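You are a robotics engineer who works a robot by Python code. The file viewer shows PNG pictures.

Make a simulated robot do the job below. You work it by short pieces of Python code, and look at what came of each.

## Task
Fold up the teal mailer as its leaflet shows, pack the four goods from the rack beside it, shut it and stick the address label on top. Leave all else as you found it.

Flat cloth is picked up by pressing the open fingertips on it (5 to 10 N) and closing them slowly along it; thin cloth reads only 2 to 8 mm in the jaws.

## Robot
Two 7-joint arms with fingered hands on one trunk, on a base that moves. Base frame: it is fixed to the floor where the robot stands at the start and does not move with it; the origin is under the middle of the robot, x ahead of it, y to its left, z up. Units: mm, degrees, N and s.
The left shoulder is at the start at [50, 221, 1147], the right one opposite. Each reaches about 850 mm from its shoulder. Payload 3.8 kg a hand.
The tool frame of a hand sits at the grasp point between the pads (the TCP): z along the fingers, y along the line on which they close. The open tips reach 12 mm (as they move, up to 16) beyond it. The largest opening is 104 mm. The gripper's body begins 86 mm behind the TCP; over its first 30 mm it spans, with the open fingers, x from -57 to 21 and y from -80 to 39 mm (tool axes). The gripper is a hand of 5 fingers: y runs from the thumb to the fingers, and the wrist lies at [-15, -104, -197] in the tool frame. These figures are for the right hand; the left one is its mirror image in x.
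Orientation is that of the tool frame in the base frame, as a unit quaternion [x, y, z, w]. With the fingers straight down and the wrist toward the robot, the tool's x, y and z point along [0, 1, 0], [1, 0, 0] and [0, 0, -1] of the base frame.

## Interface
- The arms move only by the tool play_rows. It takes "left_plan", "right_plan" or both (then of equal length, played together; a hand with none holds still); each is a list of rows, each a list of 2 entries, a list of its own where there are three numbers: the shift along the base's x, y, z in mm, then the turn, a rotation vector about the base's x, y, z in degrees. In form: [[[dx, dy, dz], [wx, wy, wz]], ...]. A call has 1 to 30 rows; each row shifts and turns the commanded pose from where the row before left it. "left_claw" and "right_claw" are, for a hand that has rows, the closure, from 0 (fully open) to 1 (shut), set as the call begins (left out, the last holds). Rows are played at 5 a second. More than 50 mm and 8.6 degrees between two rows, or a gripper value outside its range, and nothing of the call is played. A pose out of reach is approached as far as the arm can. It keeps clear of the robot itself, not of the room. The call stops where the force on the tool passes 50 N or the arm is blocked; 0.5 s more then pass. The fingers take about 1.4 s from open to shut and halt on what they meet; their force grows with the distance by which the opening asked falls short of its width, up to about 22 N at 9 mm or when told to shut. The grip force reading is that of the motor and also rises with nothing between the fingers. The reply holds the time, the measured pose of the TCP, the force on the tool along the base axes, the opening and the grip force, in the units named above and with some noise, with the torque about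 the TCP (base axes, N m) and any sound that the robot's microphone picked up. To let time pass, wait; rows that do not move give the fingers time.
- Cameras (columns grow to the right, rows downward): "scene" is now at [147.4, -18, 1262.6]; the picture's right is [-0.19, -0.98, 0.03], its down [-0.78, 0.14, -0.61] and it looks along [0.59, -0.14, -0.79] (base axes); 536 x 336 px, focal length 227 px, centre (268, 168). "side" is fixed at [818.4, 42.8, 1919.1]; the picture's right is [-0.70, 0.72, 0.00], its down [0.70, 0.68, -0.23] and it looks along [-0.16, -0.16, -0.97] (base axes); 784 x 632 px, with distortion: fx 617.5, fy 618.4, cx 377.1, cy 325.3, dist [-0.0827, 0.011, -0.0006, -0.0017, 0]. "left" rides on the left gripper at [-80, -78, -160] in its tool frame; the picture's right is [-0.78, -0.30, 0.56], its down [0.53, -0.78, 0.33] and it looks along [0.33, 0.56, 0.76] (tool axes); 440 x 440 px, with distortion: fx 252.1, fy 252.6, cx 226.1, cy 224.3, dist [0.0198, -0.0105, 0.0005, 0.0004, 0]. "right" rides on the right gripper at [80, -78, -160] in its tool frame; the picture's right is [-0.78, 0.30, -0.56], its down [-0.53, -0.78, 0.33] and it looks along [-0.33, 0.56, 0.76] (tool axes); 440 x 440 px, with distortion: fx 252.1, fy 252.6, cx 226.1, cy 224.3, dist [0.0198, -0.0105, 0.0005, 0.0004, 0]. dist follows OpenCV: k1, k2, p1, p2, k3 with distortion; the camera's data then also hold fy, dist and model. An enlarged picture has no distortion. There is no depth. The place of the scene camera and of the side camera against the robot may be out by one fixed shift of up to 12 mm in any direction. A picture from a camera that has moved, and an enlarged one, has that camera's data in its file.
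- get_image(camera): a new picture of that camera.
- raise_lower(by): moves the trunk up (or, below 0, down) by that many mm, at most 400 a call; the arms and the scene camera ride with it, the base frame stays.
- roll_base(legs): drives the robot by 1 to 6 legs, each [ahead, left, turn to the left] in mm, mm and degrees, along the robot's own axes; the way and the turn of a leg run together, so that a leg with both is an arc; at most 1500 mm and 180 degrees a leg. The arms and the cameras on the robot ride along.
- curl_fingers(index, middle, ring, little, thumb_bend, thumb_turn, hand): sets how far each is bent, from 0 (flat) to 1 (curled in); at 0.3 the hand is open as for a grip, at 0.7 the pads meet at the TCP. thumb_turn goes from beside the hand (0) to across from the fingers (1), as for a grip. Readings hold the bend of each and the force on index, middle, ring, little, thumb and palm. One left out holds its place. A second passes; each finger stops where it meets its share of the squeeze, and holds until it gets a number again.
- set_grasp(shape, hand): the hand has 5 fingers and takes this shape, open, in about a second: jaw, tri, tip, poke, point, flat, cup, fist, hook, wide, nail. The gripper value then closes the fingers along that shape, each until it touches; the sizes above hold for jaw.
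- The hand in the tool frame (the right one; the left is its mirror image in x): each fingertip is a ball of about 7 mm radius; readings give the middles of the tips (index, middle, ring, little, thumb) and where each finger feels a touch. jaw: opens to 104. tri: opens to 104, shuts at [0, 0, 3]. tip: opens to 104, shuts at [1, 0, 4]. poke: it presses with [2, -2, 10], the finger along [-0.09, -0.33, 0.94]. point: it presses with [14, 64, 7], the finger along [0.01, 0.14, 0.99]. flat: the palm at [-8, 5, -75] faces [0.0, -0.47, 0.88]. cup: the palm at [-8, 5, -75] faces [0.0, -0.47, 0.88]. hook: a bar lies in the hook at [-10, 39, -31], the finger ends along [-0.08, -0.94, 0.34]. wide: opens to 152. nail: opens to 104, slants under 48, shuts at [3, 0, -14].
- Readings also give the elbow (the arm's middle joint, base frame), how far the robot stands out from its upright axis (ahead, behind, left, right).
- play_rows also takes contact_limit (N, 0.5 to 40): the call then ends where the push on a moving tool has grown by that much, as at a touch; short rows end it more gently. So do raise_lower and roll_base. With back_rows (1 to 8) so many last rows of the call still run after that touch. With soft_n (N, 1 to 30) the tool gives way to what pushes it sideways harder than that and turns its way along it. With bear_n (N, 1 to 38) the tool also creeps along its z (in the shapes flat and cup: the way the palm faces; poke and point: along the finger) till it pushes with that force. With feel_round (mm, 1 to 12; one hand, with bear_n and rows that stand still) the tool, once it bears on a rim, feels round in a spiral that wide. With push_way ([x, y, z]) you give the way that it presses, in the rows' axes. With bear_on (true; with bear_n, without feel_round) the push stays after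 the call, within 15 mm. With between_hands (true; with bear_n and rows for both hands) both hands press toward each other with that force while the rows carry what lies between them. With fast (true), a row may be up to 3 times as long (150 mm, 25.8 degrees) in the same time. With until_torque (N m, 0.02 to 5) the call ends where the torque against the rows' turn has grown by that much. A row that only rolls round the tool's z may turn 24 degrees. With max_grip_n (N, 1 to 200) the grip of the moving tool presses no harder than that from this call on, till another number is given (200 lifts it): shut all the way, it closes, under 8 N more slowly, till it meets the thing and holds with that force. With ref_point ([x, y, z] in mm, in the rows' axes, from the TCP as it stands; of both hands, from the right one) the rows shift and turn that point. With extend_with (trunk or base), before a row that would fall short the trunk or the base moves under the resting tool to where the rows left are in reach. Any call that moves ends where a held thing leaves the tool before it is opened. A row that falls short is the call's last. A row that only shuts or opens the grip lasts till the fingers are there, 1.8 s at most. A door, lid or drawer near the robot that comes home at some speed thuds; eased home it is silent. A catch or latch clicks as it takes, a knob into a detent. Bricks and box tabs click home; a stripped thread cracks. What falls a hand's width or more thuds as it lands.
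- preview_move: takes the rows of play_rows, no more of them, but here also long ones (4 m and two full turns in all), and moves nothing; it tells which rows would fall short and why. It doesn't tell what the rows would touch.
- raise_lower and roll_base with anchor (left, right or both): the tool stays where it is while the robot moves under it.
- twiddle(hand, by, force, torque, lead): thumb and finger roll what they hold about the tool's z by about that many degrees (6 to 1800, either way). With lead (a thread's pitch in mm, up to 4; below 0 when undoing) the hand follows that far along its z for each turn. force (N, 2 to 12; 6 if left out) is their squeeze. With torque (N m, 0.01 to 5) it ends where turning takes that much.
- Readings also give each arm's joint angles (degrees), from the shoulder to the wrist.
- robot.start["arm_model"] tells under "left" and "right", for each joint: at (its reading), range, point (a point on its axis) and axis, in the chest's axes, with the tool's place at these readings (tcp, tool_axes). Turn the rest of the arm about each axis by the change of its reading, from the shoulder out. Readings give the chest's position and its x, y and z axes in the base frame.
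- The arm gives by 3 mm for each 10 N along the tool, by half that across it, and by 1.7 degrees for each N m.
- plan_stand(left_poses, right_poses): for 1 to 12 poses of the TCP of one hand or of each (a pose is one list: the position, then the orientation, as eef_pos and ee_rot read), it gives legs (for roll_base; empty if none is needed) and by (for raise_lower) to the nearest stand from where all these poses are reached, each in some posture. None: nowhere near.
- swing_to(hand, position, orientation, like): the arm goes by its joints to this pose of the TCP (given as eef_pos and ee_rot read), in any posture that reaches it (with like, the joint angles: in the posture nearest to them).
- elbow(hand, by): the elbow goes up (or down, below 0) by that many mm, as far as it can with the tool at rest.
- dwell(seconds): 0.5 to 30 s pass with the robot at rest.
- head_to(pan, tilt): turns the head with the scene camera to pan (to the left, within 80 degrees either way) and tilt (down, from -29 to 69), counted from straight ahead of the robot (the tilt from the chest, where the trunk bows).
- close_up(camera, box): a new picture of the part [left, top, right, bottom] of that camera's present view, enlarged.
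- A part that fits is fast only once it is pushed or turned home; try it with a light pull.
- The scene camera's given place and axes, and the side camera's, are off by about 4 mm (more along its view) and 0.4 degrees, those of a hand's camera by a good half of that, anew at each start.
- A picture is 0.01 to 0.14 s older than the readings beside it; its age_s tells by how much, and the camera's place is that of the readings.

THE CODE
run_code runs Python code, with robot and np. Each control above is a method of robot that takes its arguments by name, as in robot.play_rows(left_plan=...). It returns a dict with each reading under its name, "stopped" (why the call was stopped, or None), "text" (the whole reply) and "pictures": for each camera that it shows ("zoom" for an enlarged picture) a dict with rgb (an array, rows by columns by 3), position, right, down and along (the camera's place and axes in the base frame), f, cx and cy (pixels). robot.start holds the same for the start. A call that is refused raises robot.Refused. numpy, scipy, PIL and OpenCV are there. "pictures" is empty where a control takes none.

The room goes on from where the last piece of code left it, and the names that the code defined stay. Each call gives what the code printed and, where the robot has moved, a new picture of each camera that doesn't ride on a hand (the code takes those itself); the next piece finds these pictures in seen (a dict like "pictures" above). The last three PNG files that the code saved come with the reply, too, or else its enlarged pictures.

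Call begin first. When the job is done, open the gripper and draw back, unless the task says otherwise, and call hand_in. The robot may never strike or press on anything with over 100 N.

Request:
begin()

```text
The code runs in /workdir/runs/start0.
time_s: 0.0
left_eef_pos: [479.7, 47.5, 1083.5]
left_ee_rot: [0.707, 0.707, 0.001, 0.0]
left_wrist_force: [0.2, -0.6, -0.1]
left_moment: [-0.01, -0.02, 0.01]
left_grip_width: 103.7
left_gripper_force: 0.1
left_shape: jaw
left_bend: [0.3, 0.3, 0.3, 0.3, 0.3, 0.97]
left_finger forces: [0.1, 0.1, 0.1, 0.1, 0.0, 0.0]
left_fingertips: [[-6.1, 58.4, 2.7], [10.8, 59.0, 3.7], [28.0, 59.9, 0.3], [43.0, 57.0, -18.9], [-0.4, -58.8, 1.6]]
left_joint angles: [81.7, 24.7, -49.5, 114.7, 47.9, -115.2, 62.4]
left_elbow: [318.9, 322.7, 1089.4]
right_eef_pos: [406.6, -365.8, 1064.5]
right_ee_rot: [0.707, 0.707, 0.0, 0.0]
right_wrist_force: [0.2, 0.0, 0.4]
right_moment: [0.02, -0.01, 0.01]
right_grip_width: 103.6
right_gripper_force: 0.1
right_shape: jaw
right_bend: [0.3, 0.3, 0.3, 0.3, 0.3, 0.97]
right_finger forces: [0.0, 0.0, 0.0, 0.1, 0.0, 0.0]
right_fingertips: [[5.4, 58.2, 3.3], [-10.5, 59.5, 4.4], [-27.7, 59.6, 0.0], [-43.6, 56.4, -19.1], [-0.4, -58.7, 1.7]]
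right_joint angles: [49.0, 117.5, -28.4, 129.6, 98.8, -55.1, 28.9]
right_elbow: [-10.5, -485.2, 1257.4]
trunk travel left (down, up): [-225.0, 231.0]
robot x, y, heading: [-3.2, 2.2, 0.0]
stands out: [555.0, 316.0, 391.0, 562.0]
chest position: [9.8, 0.3, 1153.3]
chest axes: [[0.99, 0.0, -0.141], [0.0, 1.0, 0.0001], [0.141, -0.0001, 0.99]]
head pan, tilt: [-11.3, 44.5]
at 0 s; pictures: scene, side
```

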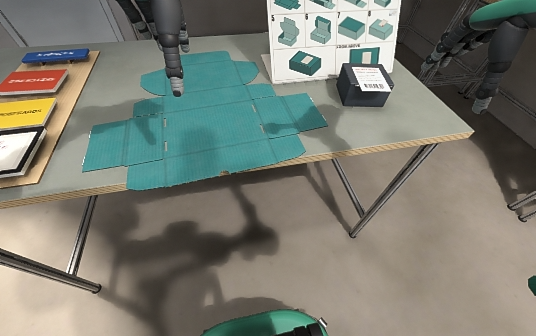

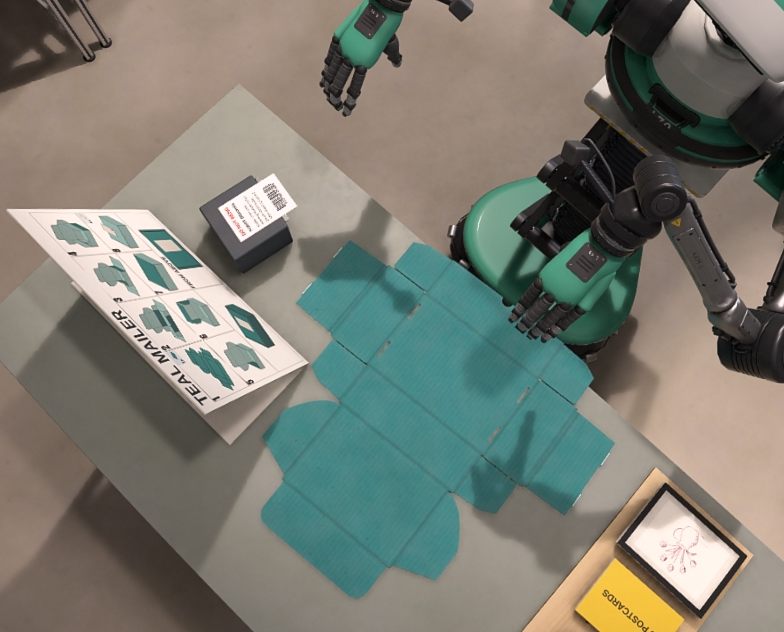

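```python
import numpy as np, cv2
from PIL import Image
print(robot.start.keys())
print(robot.start['arm_model'])
print({k:(v if k!='rgb' else v.shape) for k,v in robot.start['pictures']['scene'].items()})
print({k:(v if k!='rgb' else v.shape) for k,v in robot.start['pictures']['side'].items()})
r=robot.head_to(pan=-22,tilt=25)
print(r['text'])
r=robot.get_image(camera='scene')
print(r['text'])
```

```text
dict_keys(['stopped', 'text', 'time_s', 'left_eef_pos', 'left_ee_rot', 'left_wrist_force', 'left_moment', 'left_grip_width', 'left_gripper_force', 'left_shape', 'left_bend', 'left_finger forces', 'left_fingertips', 'left_joint angles', 'left_elbow', 'right_eef_pos', 'right_ee_rot', 'right_wrist_force', 'right_moment', 'right_grip_width', 'right_gripper_force', 'right_shape', 'right_bend', 'right_finger forces', 'right_fingertips', 'right_joint angles', 'right_elbow', 'trunk travel left (down, up)', 'robot x, y, heading', 'stands out', 'chest position', 'chest axes', 'head pan, tilt', 'pictures', 'arm_model'])
{'left': {'at': [81.69, 24.71, -49.47, 114.73, 47.87, -115.17, 62.39], 'range': [[-66.0, 170.0], [-23.0, 147.0], [-147.0, 147.0], [2.0, 144.0], [-164.0, 164.0], [-115.0, 115.0], [-172.0, 172.0]], 'point': [[39.7, 152.2, 0.2], [39.7, 221.2, 0.2], [118.5, 257.8, -11.3], [314.3, 322.8, -20.4], [343.0, 241.3, 46.1], [341.8, 62.5, 179.3], [380.7, 62.5, 140.5]], 'axis': [[0.0, -1.0, 0.0001], [0.1444, 0.0001, 0.9895], [-0.8989, -0.418, 0.1312], [0.159, -0.5904, -0.7913], [0.0053, 0.802, -0.5973], [-0.6255, -0.4634, -0.6278], [-0.7084, 0.0001, 0.7058]], 'slides': [False, False, False, False, False, False, False], 'tcp': [473.0, 47.5, -1.2], 'tool_axes': [[0.0, 1.0, 0.0], [0.99, 0.0, 0.141], [0.141, 0.0, -0.99]]}, 'right': {'at': [48.98, 117.5, -28.36, 129.58, 98.76, -55.14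, 28.91], 'range': [[-66.0, 170.0], [-23.0, 147.0], [-147.0, 147.0], [2.0, 144.0], [-164.0, 164.0], [-115.0, 115.0], [-172.0, 172.0]], 'point': [[39.7, -152.0, 0.2], [39.7, -221.0, 0.2], [9.2, -298.7, 26.8], [-35.5, -486.5, 100.2], [69.1, -469.3, 125.5], [272.5, -380.9, 149.1], [311.5, -380.9, 110.2]], 'axis': [[0.0, -1.0, 0.0001], [-0.6561, -0.0001, -0.7547], [-0.3485, -0.887, 0.303], [-0.2773, 0.4064, 0.8706], [0.9121, 0.3962, 0.1056], [0.3407, -0.8757, 0.3423], [0.7085, -0.0002, -0.7057]], 'slides': [False, False, False, False, False, False, False], 'tcp': [403.8, -366.0, -31.5], 'tool_axes': [[0.0006, 1.0, 0.0003], [0.99, -0.0006, 0.1411], [0.1411, 0.0003, -0.99]]}}
{'position': array([ 147.4,  -18. , 1262.6]), 'right': array([-0.194 , -0.9806,  0.0276]), 'down': array([-0.7808,  0.1373, -0.6095]), 'along': array([ 0.5939, -0.1398, -0.7923]), 'f': 227.2, 'cx': 268.0, 'cy': 168.0, 'age_s': 0.043, 'rgb': (336, 536, 3)}
{'position': array([ 818.4,   42.8, 1919.1]), 'right': array([-0.6957,  0.7183,  0.    ]), 'down': array([ 0.6999,  0.6778, -0.2251]), 'along': array([-0.1617, -0.1566, -0.9743]), 'f': 617.5, 'cx': 377.1, 'cy': 325.3, 'fy': 618.4, 'dist': array([-0.0827,  0.011 , -0.0006, -0.0017,  0.    ]), 'model': 'radial', 'age_s': 0.074, 'rgb': (632, 784, 3)}
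time_s: 1.2
left_eef_pos: [479.7, 47.5, 1083.5]
left_ee_rot: [0.707, 0.707, 0.001, 0.0]
left_wrist_force: [-0.1, -0.3, -0.1]
left_moment: [-0.02, 0.01, -0.03]
left_grip_width: 103.7
left_gripper_force: 0.0
left_shape: jaw
left_bend: [0.3, 0.3, 0.3, 0.3, 0.3, 0.97]
left_finger forces: [0.0, 0.0, 0.0, 0.0, 0.0, 0.1]
left_fingertips: [[-6.1, 58.4, 2.7], [10.8, 59.0, 3.7], [28.0, 59.9, 0.3], [43.0, 57.0, -18.9], [-0.4, -58.8, 1.6]]
left_joint angles: [81.7, 24.7, -49.5, 114.7, 47.9, -115.2, 62.4]
left_elbow: [318.9, 322.7, 1089.4]
right_eef_pos: [406.6, -365.8, 1064.5]
right_ee_rot: [0.707, 0.707, 0.0, 0.0]
right_wrist_force: [0.3, -0.3, 0.4]
right_moment: [0.0, 0.0, -0.01]
right_grip_width: 103.6
right_gripper_force: 0.0
right_shape: jaw
right_bend: [0.3, 0.3, 0.3, 0.3, 0.3, 0.97]
right_finger forces: [0.0, 0.0, 0.0, 0.0, 0.0, 0.0]
right_fingertips: [[5.4, 58.2, 3.3], [-10.5, 59.5, 4.4], [-27.7, 59.6, 0.0], [-43.6, 56.4, -19.1], [-0.4, -58.7, 1.7]]
right_joint angles: [49.0, 117.5, -28.4, 129.6, 98.8, -55.1, 28.9]
right_elbow: [-10.5, -485.2, 1257.4]
trunk travel left (down, up): [-225.0, 231.0]
robot x, y, heading: [-3.2, 2.2, 0.0]
stands out: [555.0, 316.0, 391.0, 562.0]
chest position: [9.8, 0.3, 1153.3]
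chest axes: [[0.99, 0.0, -0.141], [0.0, 1.0, 0.0001], [0.141, -0.0001, 0.99]]
head pan, tilt: [-21.9, 25.1]
taken
at 1 s; pictures: scene, side
```

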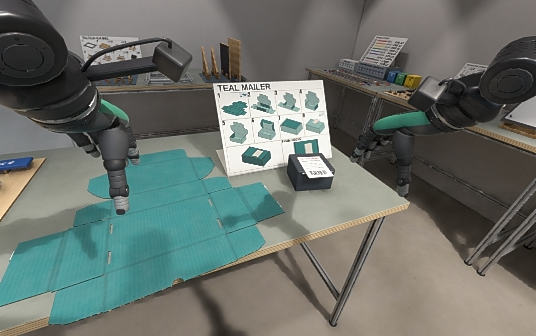

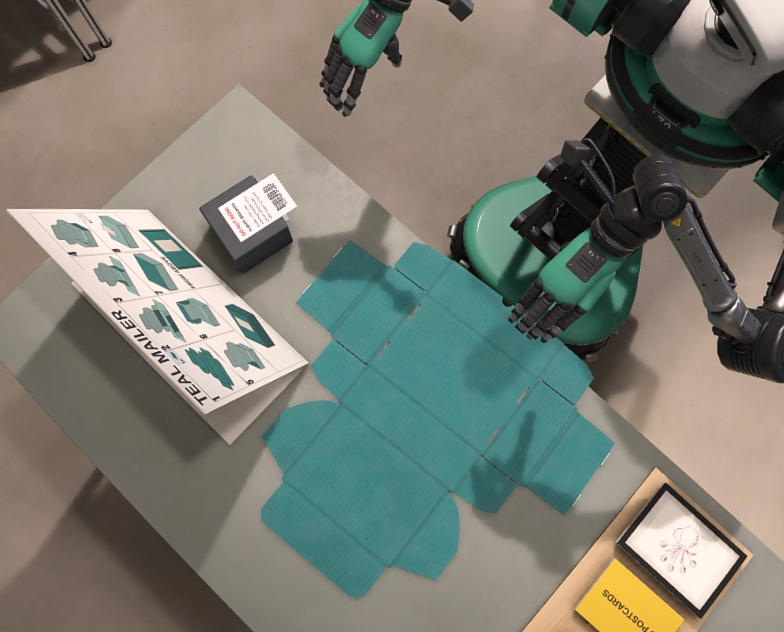

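```python
r=robot.close_up(camera='scene',box=[205,70,345,185])
r=robot.close_up(camera='side',box=[0,190,320,450])
r=robot.get_image(camera='right')
Image.fromarray(r['pictures']['right']['rgb']).save('r.png')
```

```text
at 1 s; pictures: r.png
```

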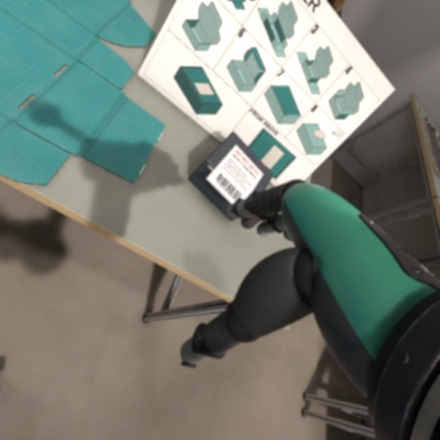

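```python
def zoom(cam,box,name):
    r=robot.close_up(camera=cam,box=box)
    p=r['pictures']['zoom']
    Image.fromarray(p['rgb']).save(name)
    return p
a=zoom('scene',[205,70,345,185],'a.png')
b=zoom('side',[0,190,320,450],'b.png')
c=zoom('right',[130,0,400,220],'c.png')
print(a['rgb'].shape,b['rgb'].shape,c['rgb'].shape)
```

```text
(336, 536, 3) (636, 784, 3) (440, 440, 3)
at 1 s; pictures: a.png, b.png, c.png
```

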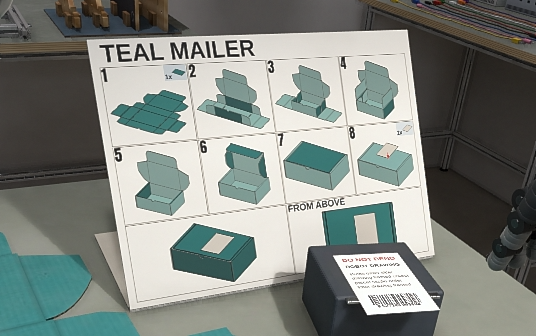

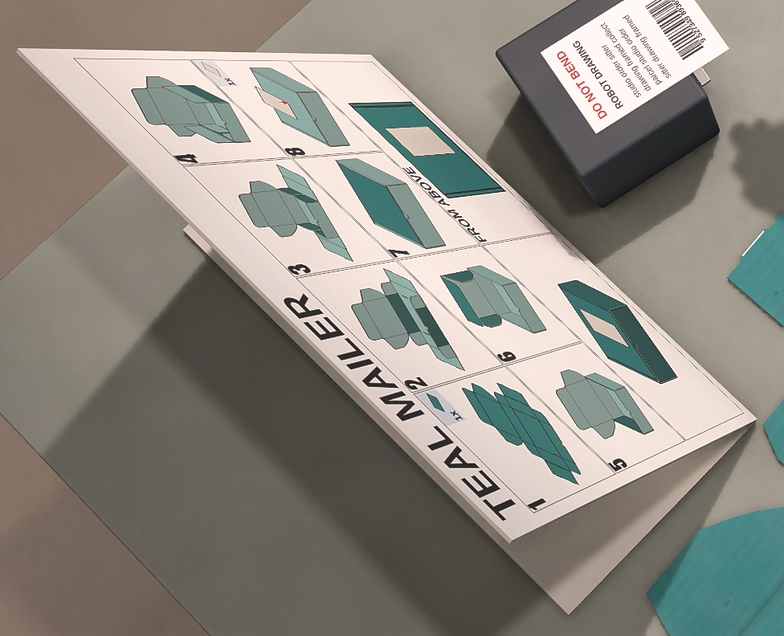

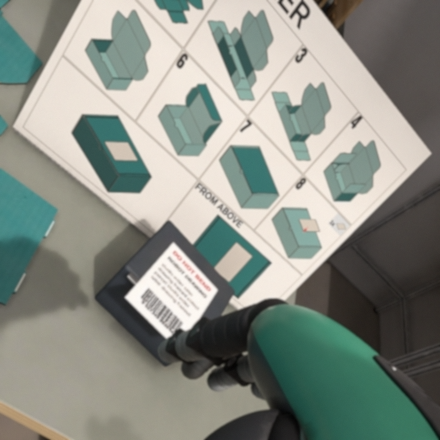

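```python
def zs(cam,boxes,name,cols=2,scale=1.0):
    ims=[]
    for b in boxes:
        p=robot.close_up(camera=cam,box=b)['pictures']['zoom']
        ims.append(p['rgb'])
    h=max(i.shape[0] for i in ims); w=max(i.shape[1] for i in ims)
    rows=(len(ims)+cols-1)//cols
    out=np.zeros((h*rows,w*cols,3),np.uint8)
    for k,i in enumerate(ims):
        out[(k//cols)*h:(k//cols)*h+i.shape[0],(k%cols)*w:(k%cols)*w+i.shape[1]]=i
    if scale!=1: out=cv2.resize(out,None,fx=scale,fy=scale,interpolation=cv2.INTER_CUBIC)
    Image.fromarray(out).save(name)
zs('scene',[[218,86,278,122],[272,84,332,120],[222,113,282,150],[272,110,332,147]],'a.png',scale=1.5)
zs('side',[[160,320,240,400],[120,280,200,360],[70,240,150,320],[30,195,110,275]],'b.png')
zs('side',[[200,310,280,390],[170,270,250,350],[120,230,200,310],[80,190,160,270]],'c.png')
```

```text
at 1 s; pictures: a.png, b.png, c.png
```

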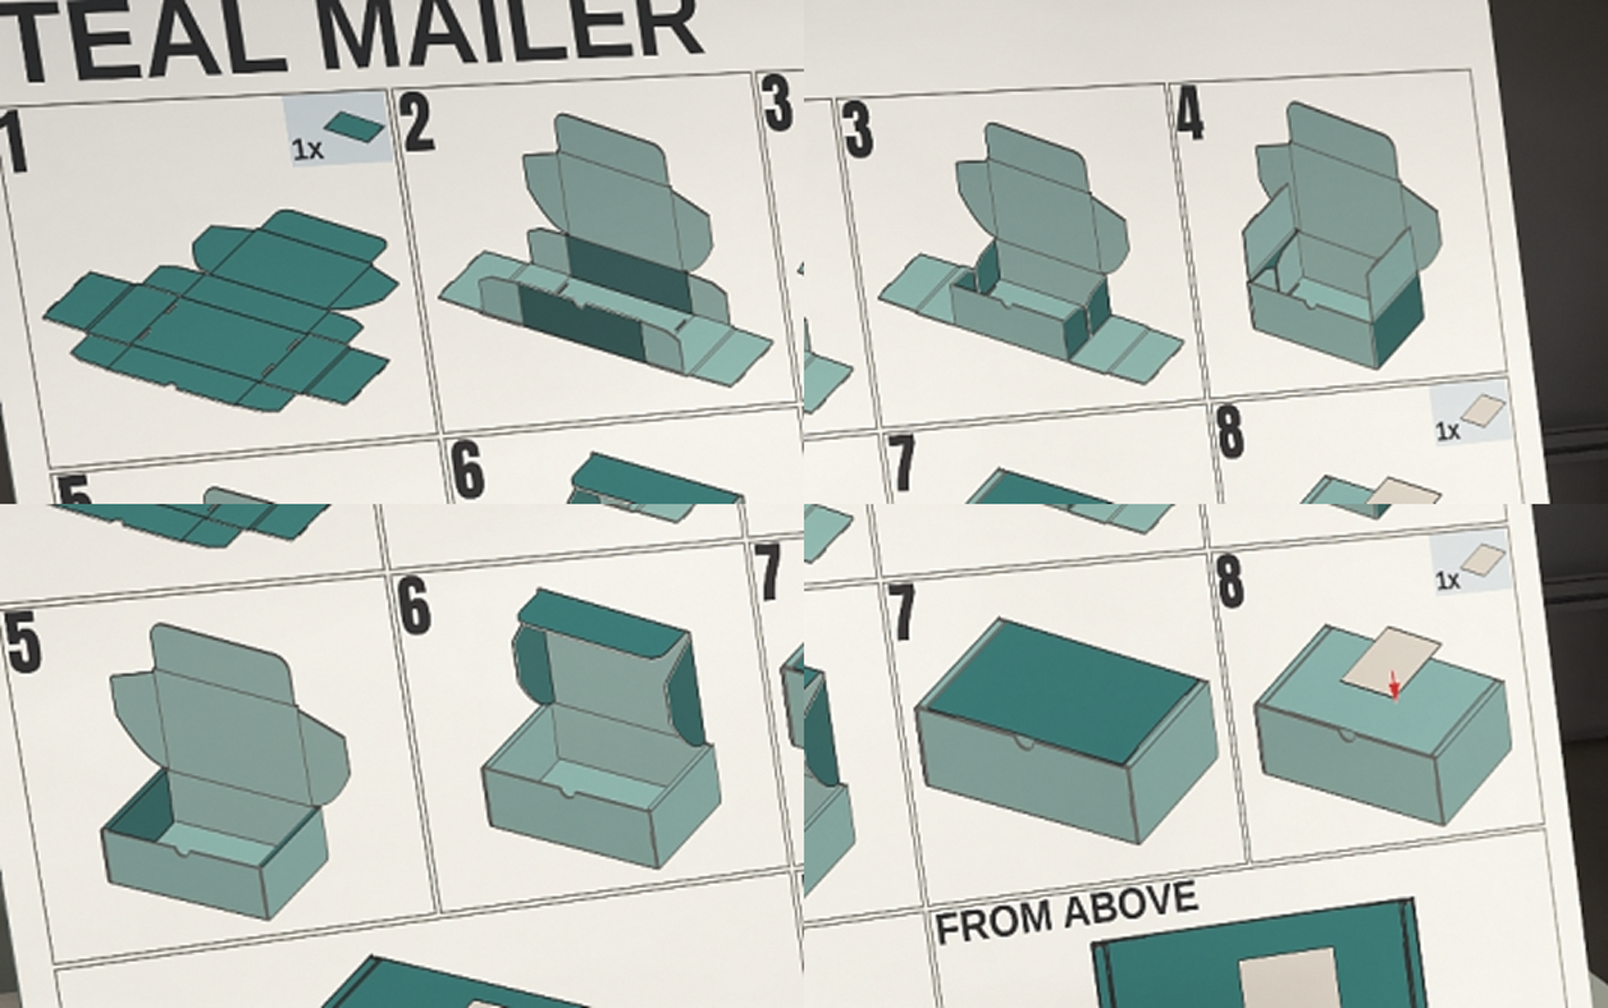

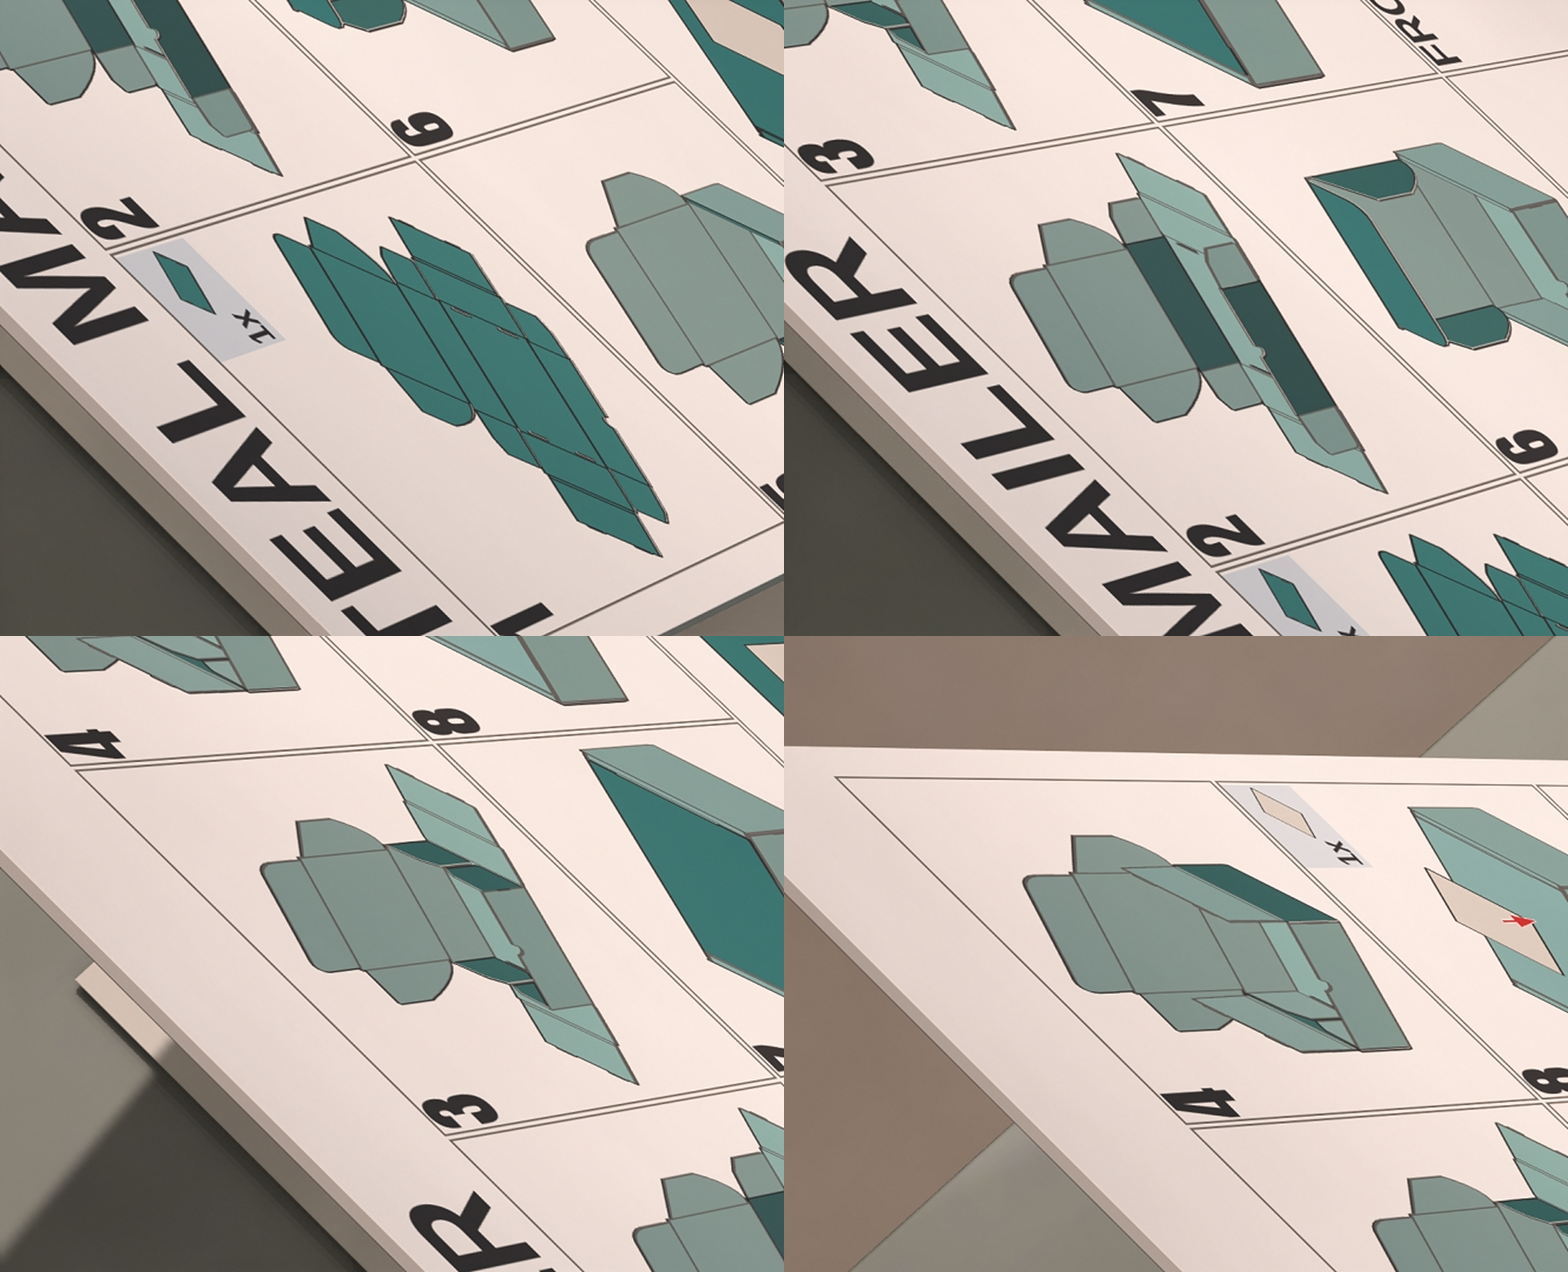

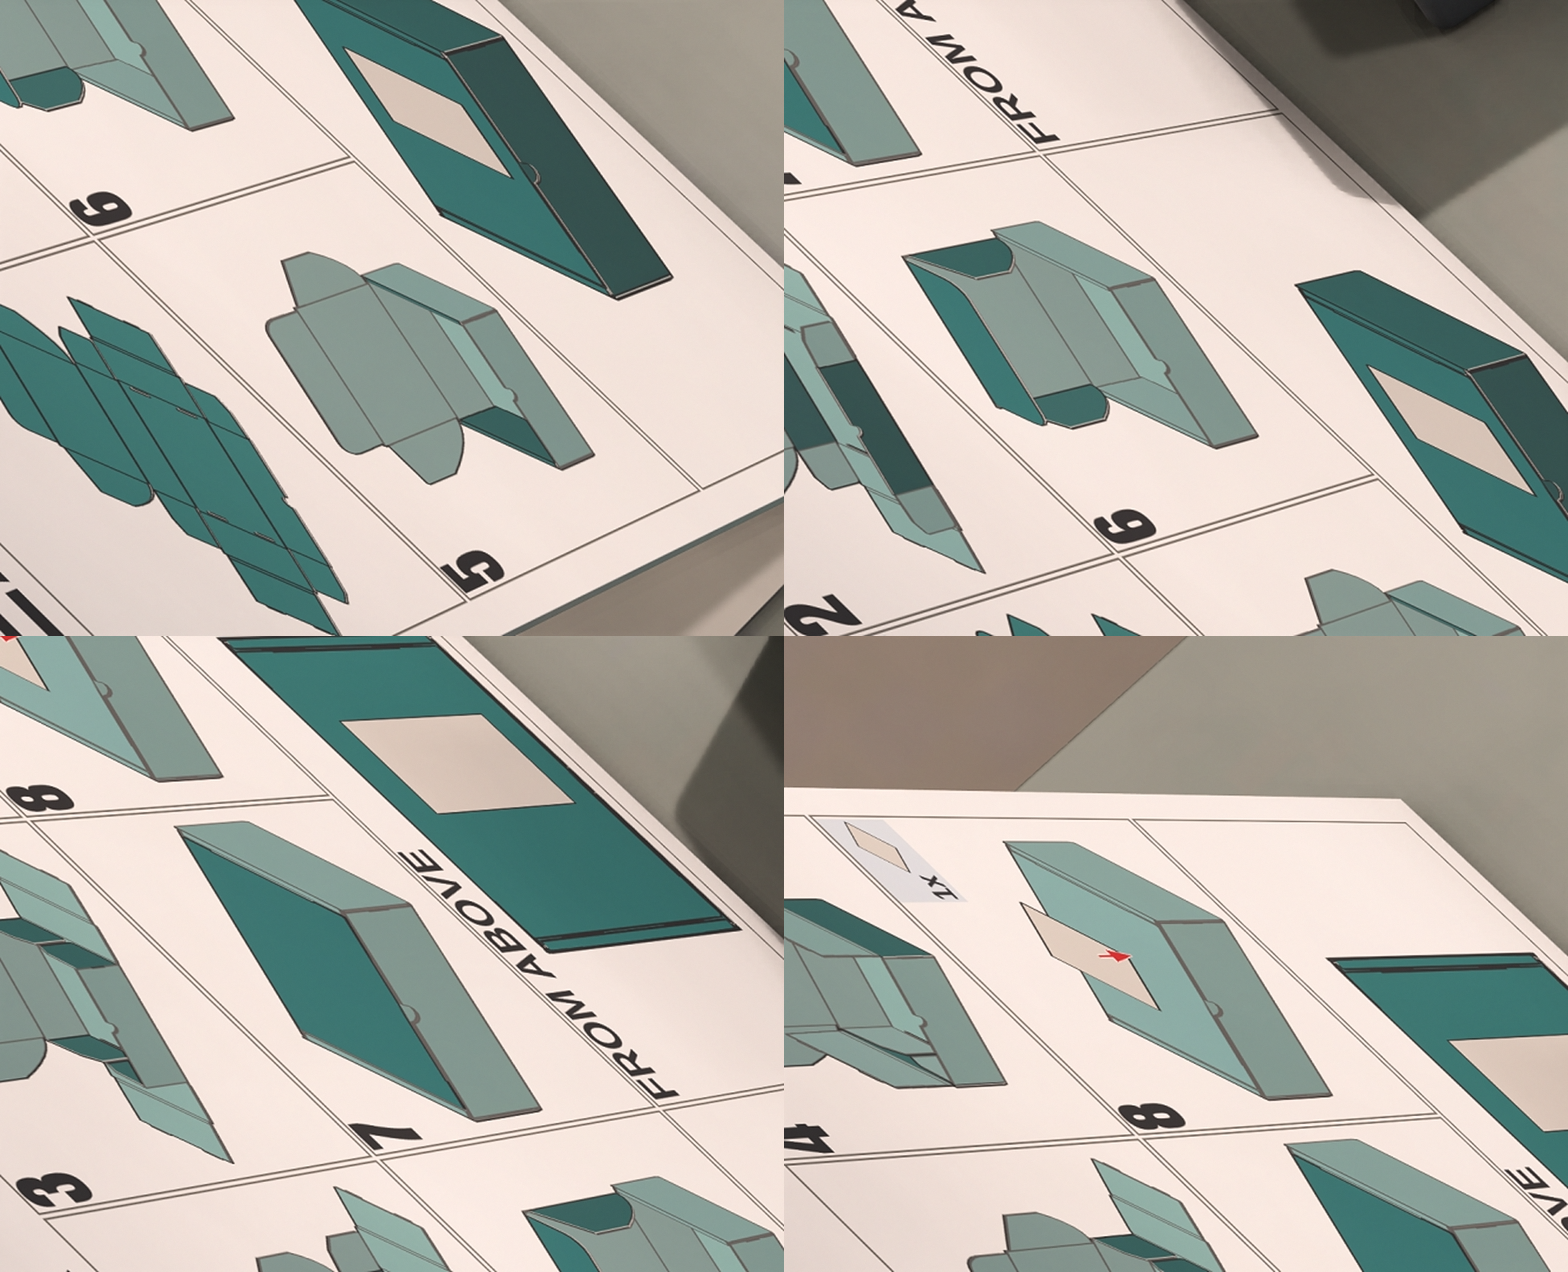

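```python
import time
r=robot.head_to(pan=30,tilt=35)
r=robot.get_image(camera='left')
Image.fromarray(r['pictures']['left']['rgb']).save('l.png')
b=zoom('side',[250,220,640,610],'b.png')
a=zoom('scene',[100,60,400,290],'a.png')
```

```text
at 3 s; pictures: scene, side, l.png, b.png, a.png
```

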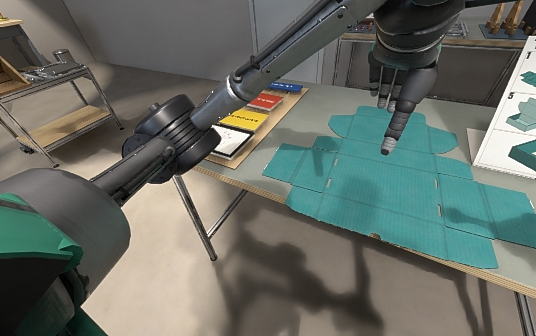

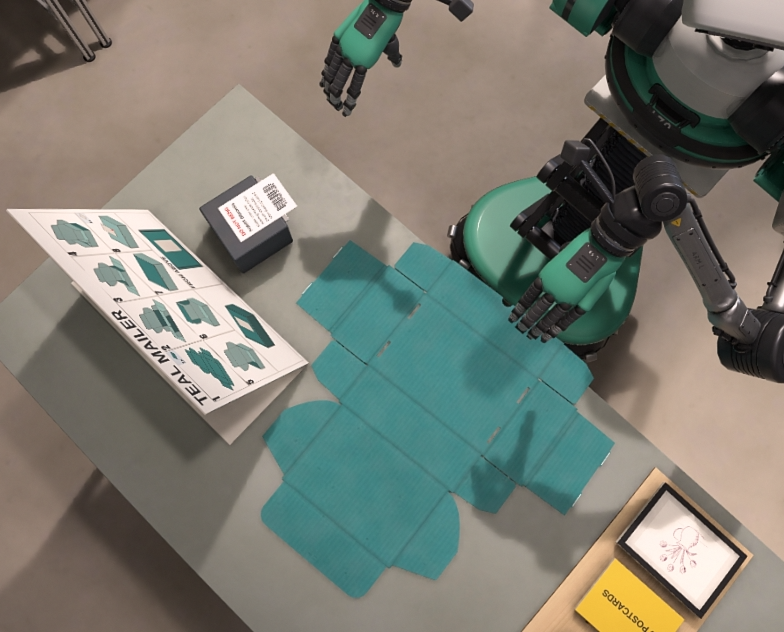

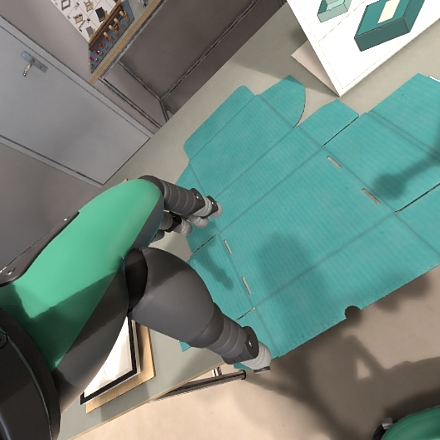

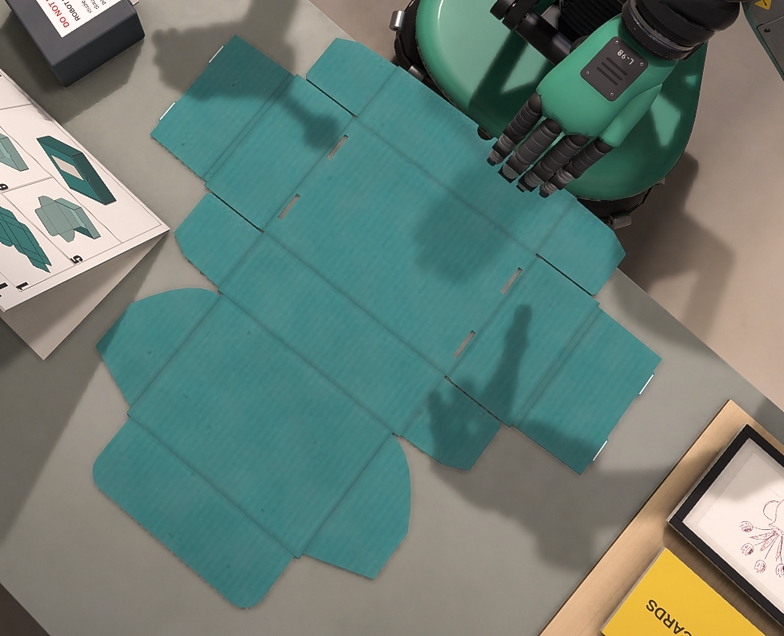

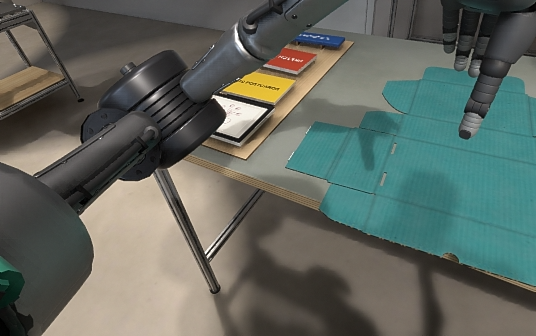

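```python
lib = r'''
import numpy as np, cv2, time
from PIL import Image
from scipy.spatial.transform import Rotation as Rot
np.set_printoptions(precision=1,suppress=True,linewidth=160)
def Kof(p):
    return np.array([[p['f'],0,p['cx']],[0,p.get('fy',p['f']),p['cy']],[0,0,1.]]), np.array(p.get('dist',np.zeros(5)),float)
def Rof(p):
    R=np.array([p['right'],p['down'],p['along']],float)
    u,s,vt=np.linalg.svd(R); return u@vt
def proj(p,X):
    X=np.atleast_2d(np.array(X,float)); K,d=Kof(p)
    c=(X-p['position'])@Rof(p).T
    x=c[:,0]/c[:,2]; y=c[:,1]/c[:,2]; r2=x*x+y*y
    rad=1+d[0]*r2+d[1]*r2**2+d[4]*r2**3
    xd=x*rad+2*d[2]*x*y+d[3]*(r2+2*x*x); yd=y*rad+d[2]*(r2+2*y*y)+2*d[3]*x*y
    out=np.stack([K[0,0]*xd+K[0,2],K[1,1]*yd+K[1,2]],1)
    out[(c[:,2]<=1)|(r2>4)]=-1e4
    return out
def ray(p,uv):
    K,d=Kof(p)
    n=cv2.undistortPoints(np.array(uv,float).reshape(-1,1,2),K,d).reshape(-1,2)
    v=np.c_[n,np.ones(len(n))]@Rof(p)
    return v/np.linalg.norm(v,axis=1,keepdims=True)
def onz(p,uv,z):
    v=ray(p,uv); o=np.array(p['position'],float)
    return o+v*((z-o[2])/v[:,2])[:,None]
def onplane(p,uv,p0,n):
    v=ray(p,uv); o=np.array(p['position'],float); n=np.array(n,float)
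    return o+v*(((np.array(p0)-o)@n)/(v@n))[:,None]
def tri(obs):
    A=np.zeros((3,3)); b=np.zeros(3); L=[]
    for p,uv in obs:
        v=ray(p,uv)[0]; M=np.eye(3)-np.outer(v,v); A+=M; b+=M@p['position']; L.append((M,np.array(p['position'])))
    X=np.linalg.solve(A,b)
    return X,[round(float(np.linalg.norm(M@(X-o))),1) for M,o in L]
def ortho(p,z,xr,yr,s=2,grid=50):
    # top-down: up = +x, left = +y
    xs=np.arange(xr[1],xr[0],-1/s); ys=np.arange(yr[1],yr[0],-1/s)
    X,Y=np.meshgrid(xs,ys,indexing='ij')
    uv=proj(p,np.c_[X.ravel(),Y.ravel(),np.full(X.size,z)]).astype(np.float32)
    im=cv2.remap(p['rgb'],uv[:,0].reshape(X.shape),uv[:,1].reshape(X.shape),cv2.INTER_CUBIC)
    im=np.ascontiguousarray(im)
    if grid:
        for x in range(int(np.ceil(xr[0]/grid))*grid,int(xr[1]),grid):
            r=int(round((xr[1]-x)*s)); cv2.line(im,(0,r),(8,r),(255,255,0),1); cv2.putText(im,str(x),(10,r+4),0,0.4,(255,255,0),1)
            for y in range(int(np.ceil(yr[0]/grid))*grid,int(yr[1]),grid):
                c=int(round((yr[1]-y)*s)); cv2.drawMarker(im,(c,r),(255,255,0),cv2.MARKER_CROSS,5,1)
        for y in range(int(np.ceil(yr[0]/grid))*grid,int(yr[1]),grid):
            c=int(round((yr[1]-y)*s)); cv2.putText(im,str(y),(c-12,12),0,0.4,(255,255,0),1)
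    return im
def save(im,name): Image.fromarray(im).save(name)
def pic(cam): return robot.get_image(camera=cam)['pictures'][cam]
def zm(cam,box): return robot.close_up(camera=cam,box=[float(b) for b in box])['pictures']['zoom']
def tile(ims,cols=2,scale=1):
    ims=[i['rgb'] if isinstance(i,dict) else i for i in ims]
    h=max(i.shape[0] for i in ims); w=max(i.shape[1] for i in ims)
    rows=(len(ims)+cols-1)//cols
    out=np.zeros((h*rows,w*cols,3),np.uint8)
    for k,i in enumerate(ims):
        out[(k//cols)*h:(k//cols)*h+i.shape[0],(k%cols)*w:(k%cols)*w+i.shape[1]]=i
    if scale!=1: out=cv2.resize(out,None,fx=scale,fy=scale,interpolation=cv2.INTER_CUBIC)
    return out
'''
open('lib0.py','w').write(lib); exec(lib)
S=pic('side'); Lp=pic('left'); Rp=pic('right'); C=pic('scene')
C0=robot.start['pictures']['scene']
# slots
print(tri([(S,[415.5,310]),(Lp,[371,195]),(C,[441,208])]))
print(tri([(S,[385.5,348]),(Lp,[335,163]),(C,[437,183])]))
print(tri([(S,[523,394]),(Lp,[247,283]),(C,[328,185])]))
print(tri([(S,[494,435]),(Lp,[228,247]),(C,[336,163])]))
print(tri([(S,[415.5,310]),(Rp,[26,102]),(C0,[263,128])]))
print(b.keys())
```

```text
(array([575.7, -96.6, 865.2]), [1.0, 2.2, 1.4])
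(array([660.6, -88.6, 858.8]), [0.9, 2.4, 1.9])
(array([553.4, 139.8, 852.4]), [1.0, 2.1, 1.6])
(array([639.4, 149.3, 853.3]), [1.1, 2.7, 2.2])
(array([574.1, -98.5, 862.4]), [2.0, 3.2, 3.0])
dict_keys(['position', 'right', 'down', 'along', 'f', 'cx', 'cy', 'age_s', 'rgb'])
at 3 s; pictures: none, as the robot has not moved
```

```python
b=zm('side',[250,220,640,610])
save(ortho(b,858,(420,980),(-300,360),s=2),'a.png')
save(ortho(S,858,(380,1100),(-550,600),s=1),'b.png')
```

```text
at 3 s; pictures: a.png, b.png
```

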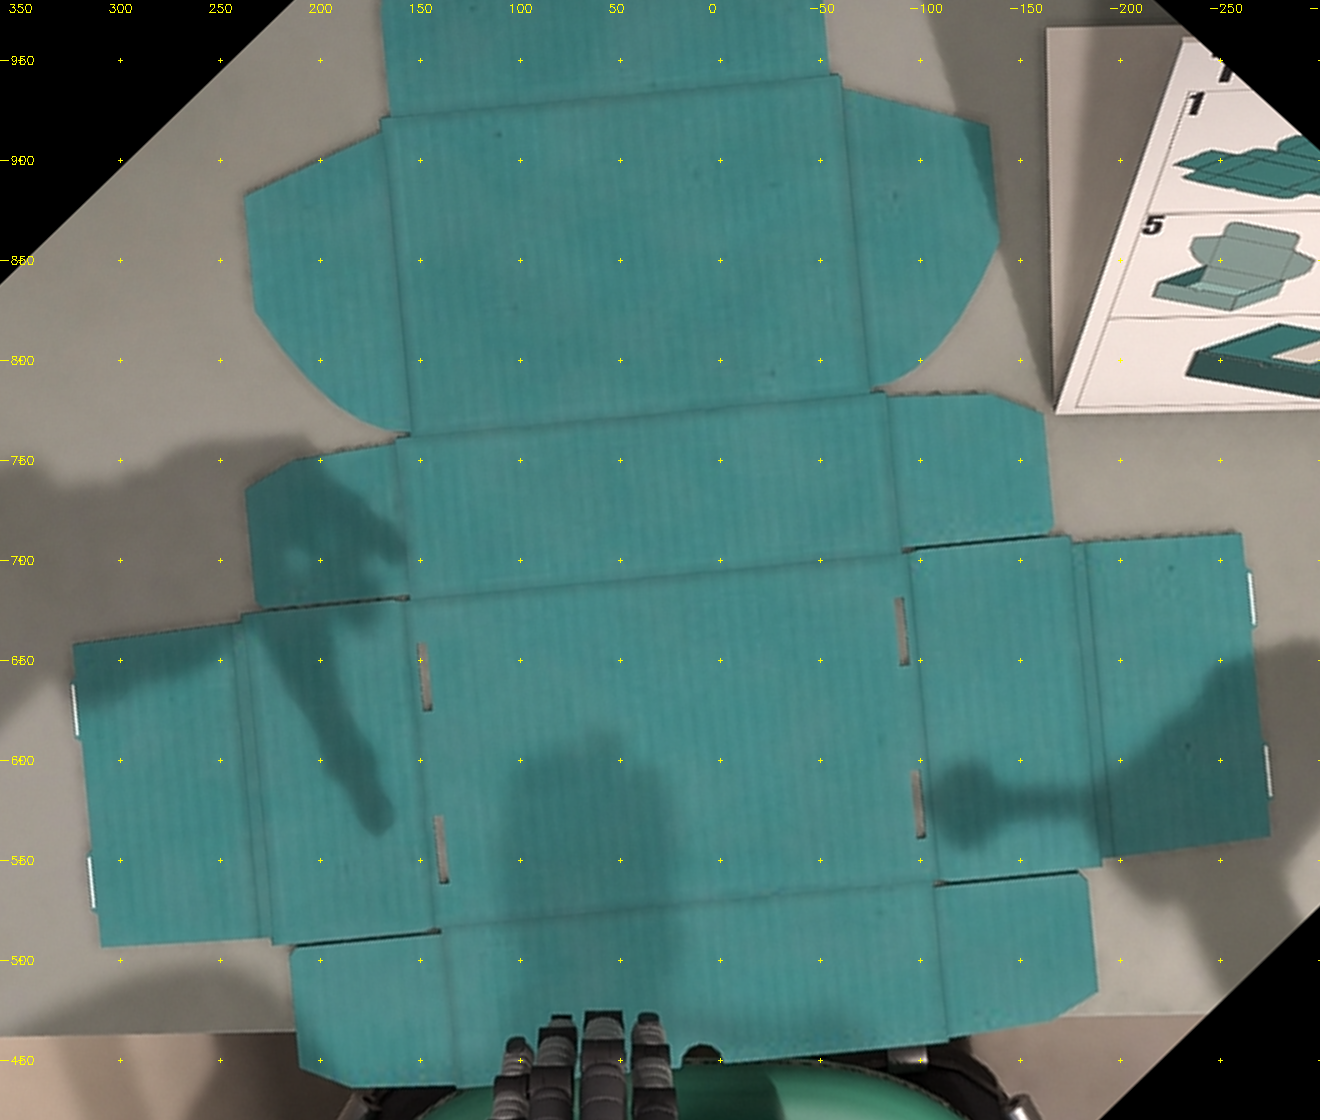

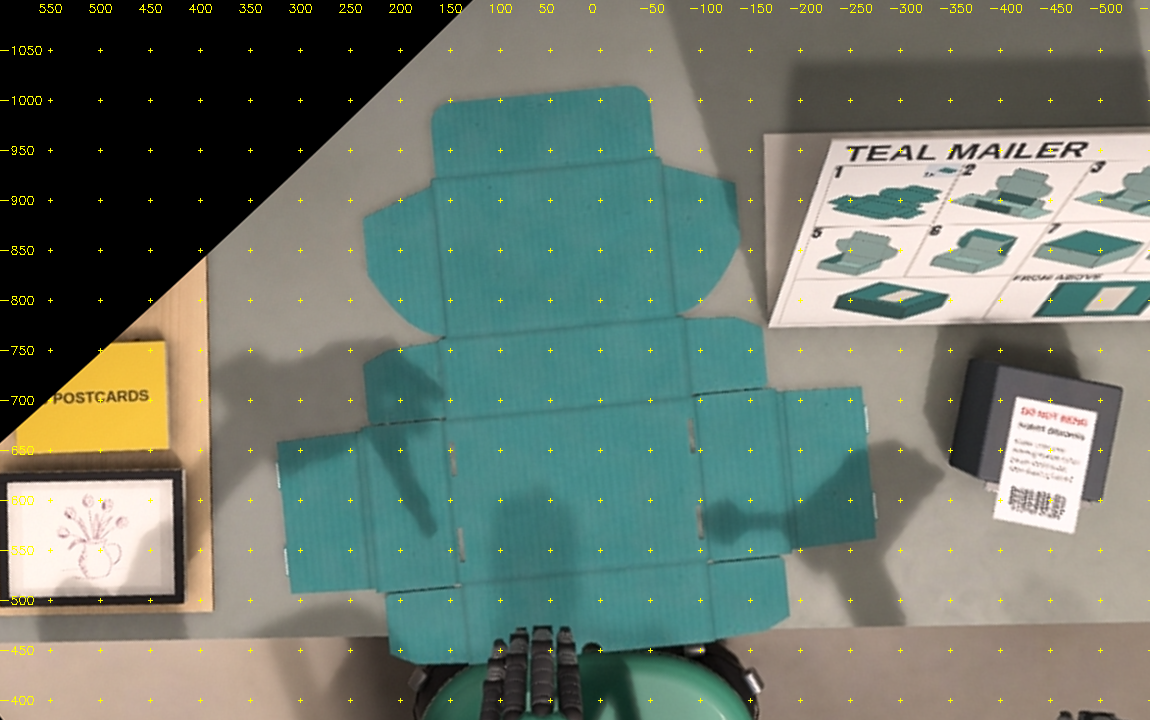

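```python
lib = r'''
ST={}
def upd(r):
    for k,v in r.items():
        if k not in('pictures','text'): ST[k]=v
    return r
def state():
    r=robot.dwell(seconds=0.5); return upd(r)
def P(h): return np.array(ST[h+'_eef_pos'],float)
def Q(h): return Rot.from_quat(ST[h+'_ee_rot'])
def F(h): return np.array(ST[h+'_wrist_force'],float)
def tips(h): return P(h)+Q(h).apply(np.array(ST[h+'_fingertips']))
DOWN=Rot.from_matrix(np.array([[0,1,0],[1,0,0],[0,0,-1.]]).T)
def Rx(a): return Rot.from_euler('x',a,degrees=True)
def Ry(a): return Rot.from_euler('y',a,degrees=True)
def Rz(a): return Rot.from_euler('z',a,degrees=True)
def rep(r=None,hs=('left','right')):
    if r is not None:
        if r.get('stopped'): print('STOPPED:',r['stopped'])
        known=('time_s','left_','right_','trunk travel','robot x','stands out','chest ','head pan')
        for l in r['text'].split('\n'):
            if not l.startswith(known) and l.strip(): print('  >',l)
    for h in hs:
        print(h[0],'p',P(h),'F',F(h),'w',ST[h+'_grip_width'],'ff',ST[h+'_finger forces'],'q',np.round(ST[h+'_joint angles']).astype(int).tolist())
def seg(p0,R0,p1,R1,step=30,astep=7,n=None):
    d=np.array(p1,float)-p0; w=(R1*R0.inv()).as_rotvec(degrees=True)
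    if n is None: n=max(1,int(np.ceil(max(np.linalg.norm(d)/step,np.linalg.norm(w)/astep))))
    return [[(d/n).tolist(),(w/n).tolist()] for _ in range(n)]
def rows_for(h,poses,step=30,astep=7,start=None):
    p,R=(P(h),Q(h)) if start is None else start; rows=[]
    for p1,R1 in poses:
        R1=R if R1 is None else R1; p1=p if p1 is None else np.array(p1,float)
        rows+=seg(p,R,p1,R1,step,astep); p,R=p1,R1
    return rows
ZR=[[0,0,0],[0,0,0]]
def play(h,rows,claw=None,quiet=False,**kw):
    for i in range(0,len(rows),30):
        a={h+'_plan':rows[i:i+30]}
        if claw is not None: a[h+'_claw']=claw
        r=upd(robot.play_rows(**a,**kw))
        if r['stopped']: break
    if not quiet: rep(r,(h,))
    return r
def path(h,poses,step=30,astep=7,**kw): return play(h,rows_for(h,poses,step,astep),**kw)
def go(h,p=None,R=None,step=30,astep=7,**kw): return path(h,[(p,R)],step,astep,**kw)
def mv(h,d,step=30,**kw): return go(h,P(h)+np.array(d,float),None,step,**kw)
def prev(h,poses,step=45,astep=8):
    rows=rows_for(h,poses,step,astep)
    if len(rows)>30: rows=rows_for(h,poses,4000,170)
    r=robot.preview_move(**{h+'_plan':rows}); print(r['text']); return r
'''
open('lib1.py','w').write(lib); exec(lib)
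state(); rep()
prev('left',[([560,400,1100],DOWN)])
```

```text
l p [ 479.7   47.5 1083.5] F [-0.9 -0.2  0. ] w 103.7 ff [0.0, 0.0, 0.1, 0.1, 0.1, 0.0] q [82, 25, -50, 115, 48, -115, 62]
r p [ 406.6 -365.8 1064.5] F [-0.6 -0.6  0.3] w 103.6 ff [0.0, 0.0, 0.0, 0.1, 0.0, 0.0] q [49, 118, -28, 130, 99, -55, 29]
every row is in reach
left fingertips at the last pose, as now bent (base frame): [[617.0, 394.0, 1098.0], [618.0, 411.0, 1096.0], [619.0, 428.0, 1100.0], [616.0, 443.0, 1119.0], [500.0, 400.0, 1099.0]]
at 3 s; pictures: scene, side
```

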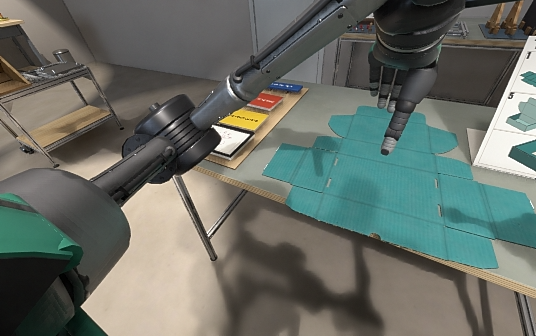

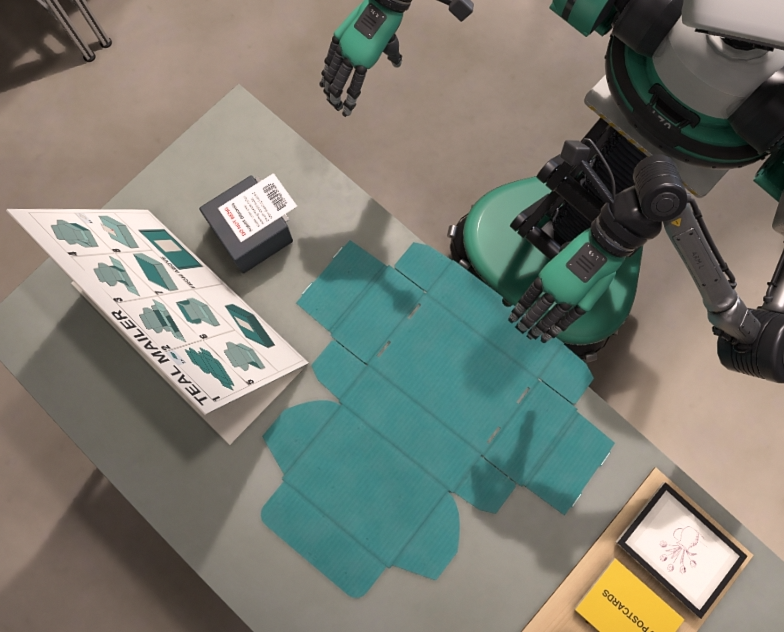

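```python
go('left',[560,560,1120],DOWN)
upd(robot.head_to(pan=25,tilt=30))
Lp=pic('left'); save(Lp['rgb'],'l.png')
C=pic('scene')
uv=proj(C,[[480,400,860],[1050,400,860],[480,620,860],[1050,620,900]]); print(uv)
a=zm('scene',[uv[:,0].min()-10,uv[:,1].min()-10,uv[:,0].max()+10,uv[:,1].max()+10]); save(tile([a],1,2),'a.png')
```

```text
> left joints allow a turn about the tool's z of: [30.0, -110.0]
l p [ 559.9  560.3 1120.8] F [-0.4 -0.9  0. ] w 103.7 ff [0.0, 0.0, 0.1, 0.0, 0.1, 0.0] q [90, 66, -41, 61, 72, -87, -12]
[[209.2 196.8]
 [285.5 113.5]
 [151.5 178.4]
 [242.1  99.9]]
at 9 s; pictures: scene, side, l.png, a.png
```

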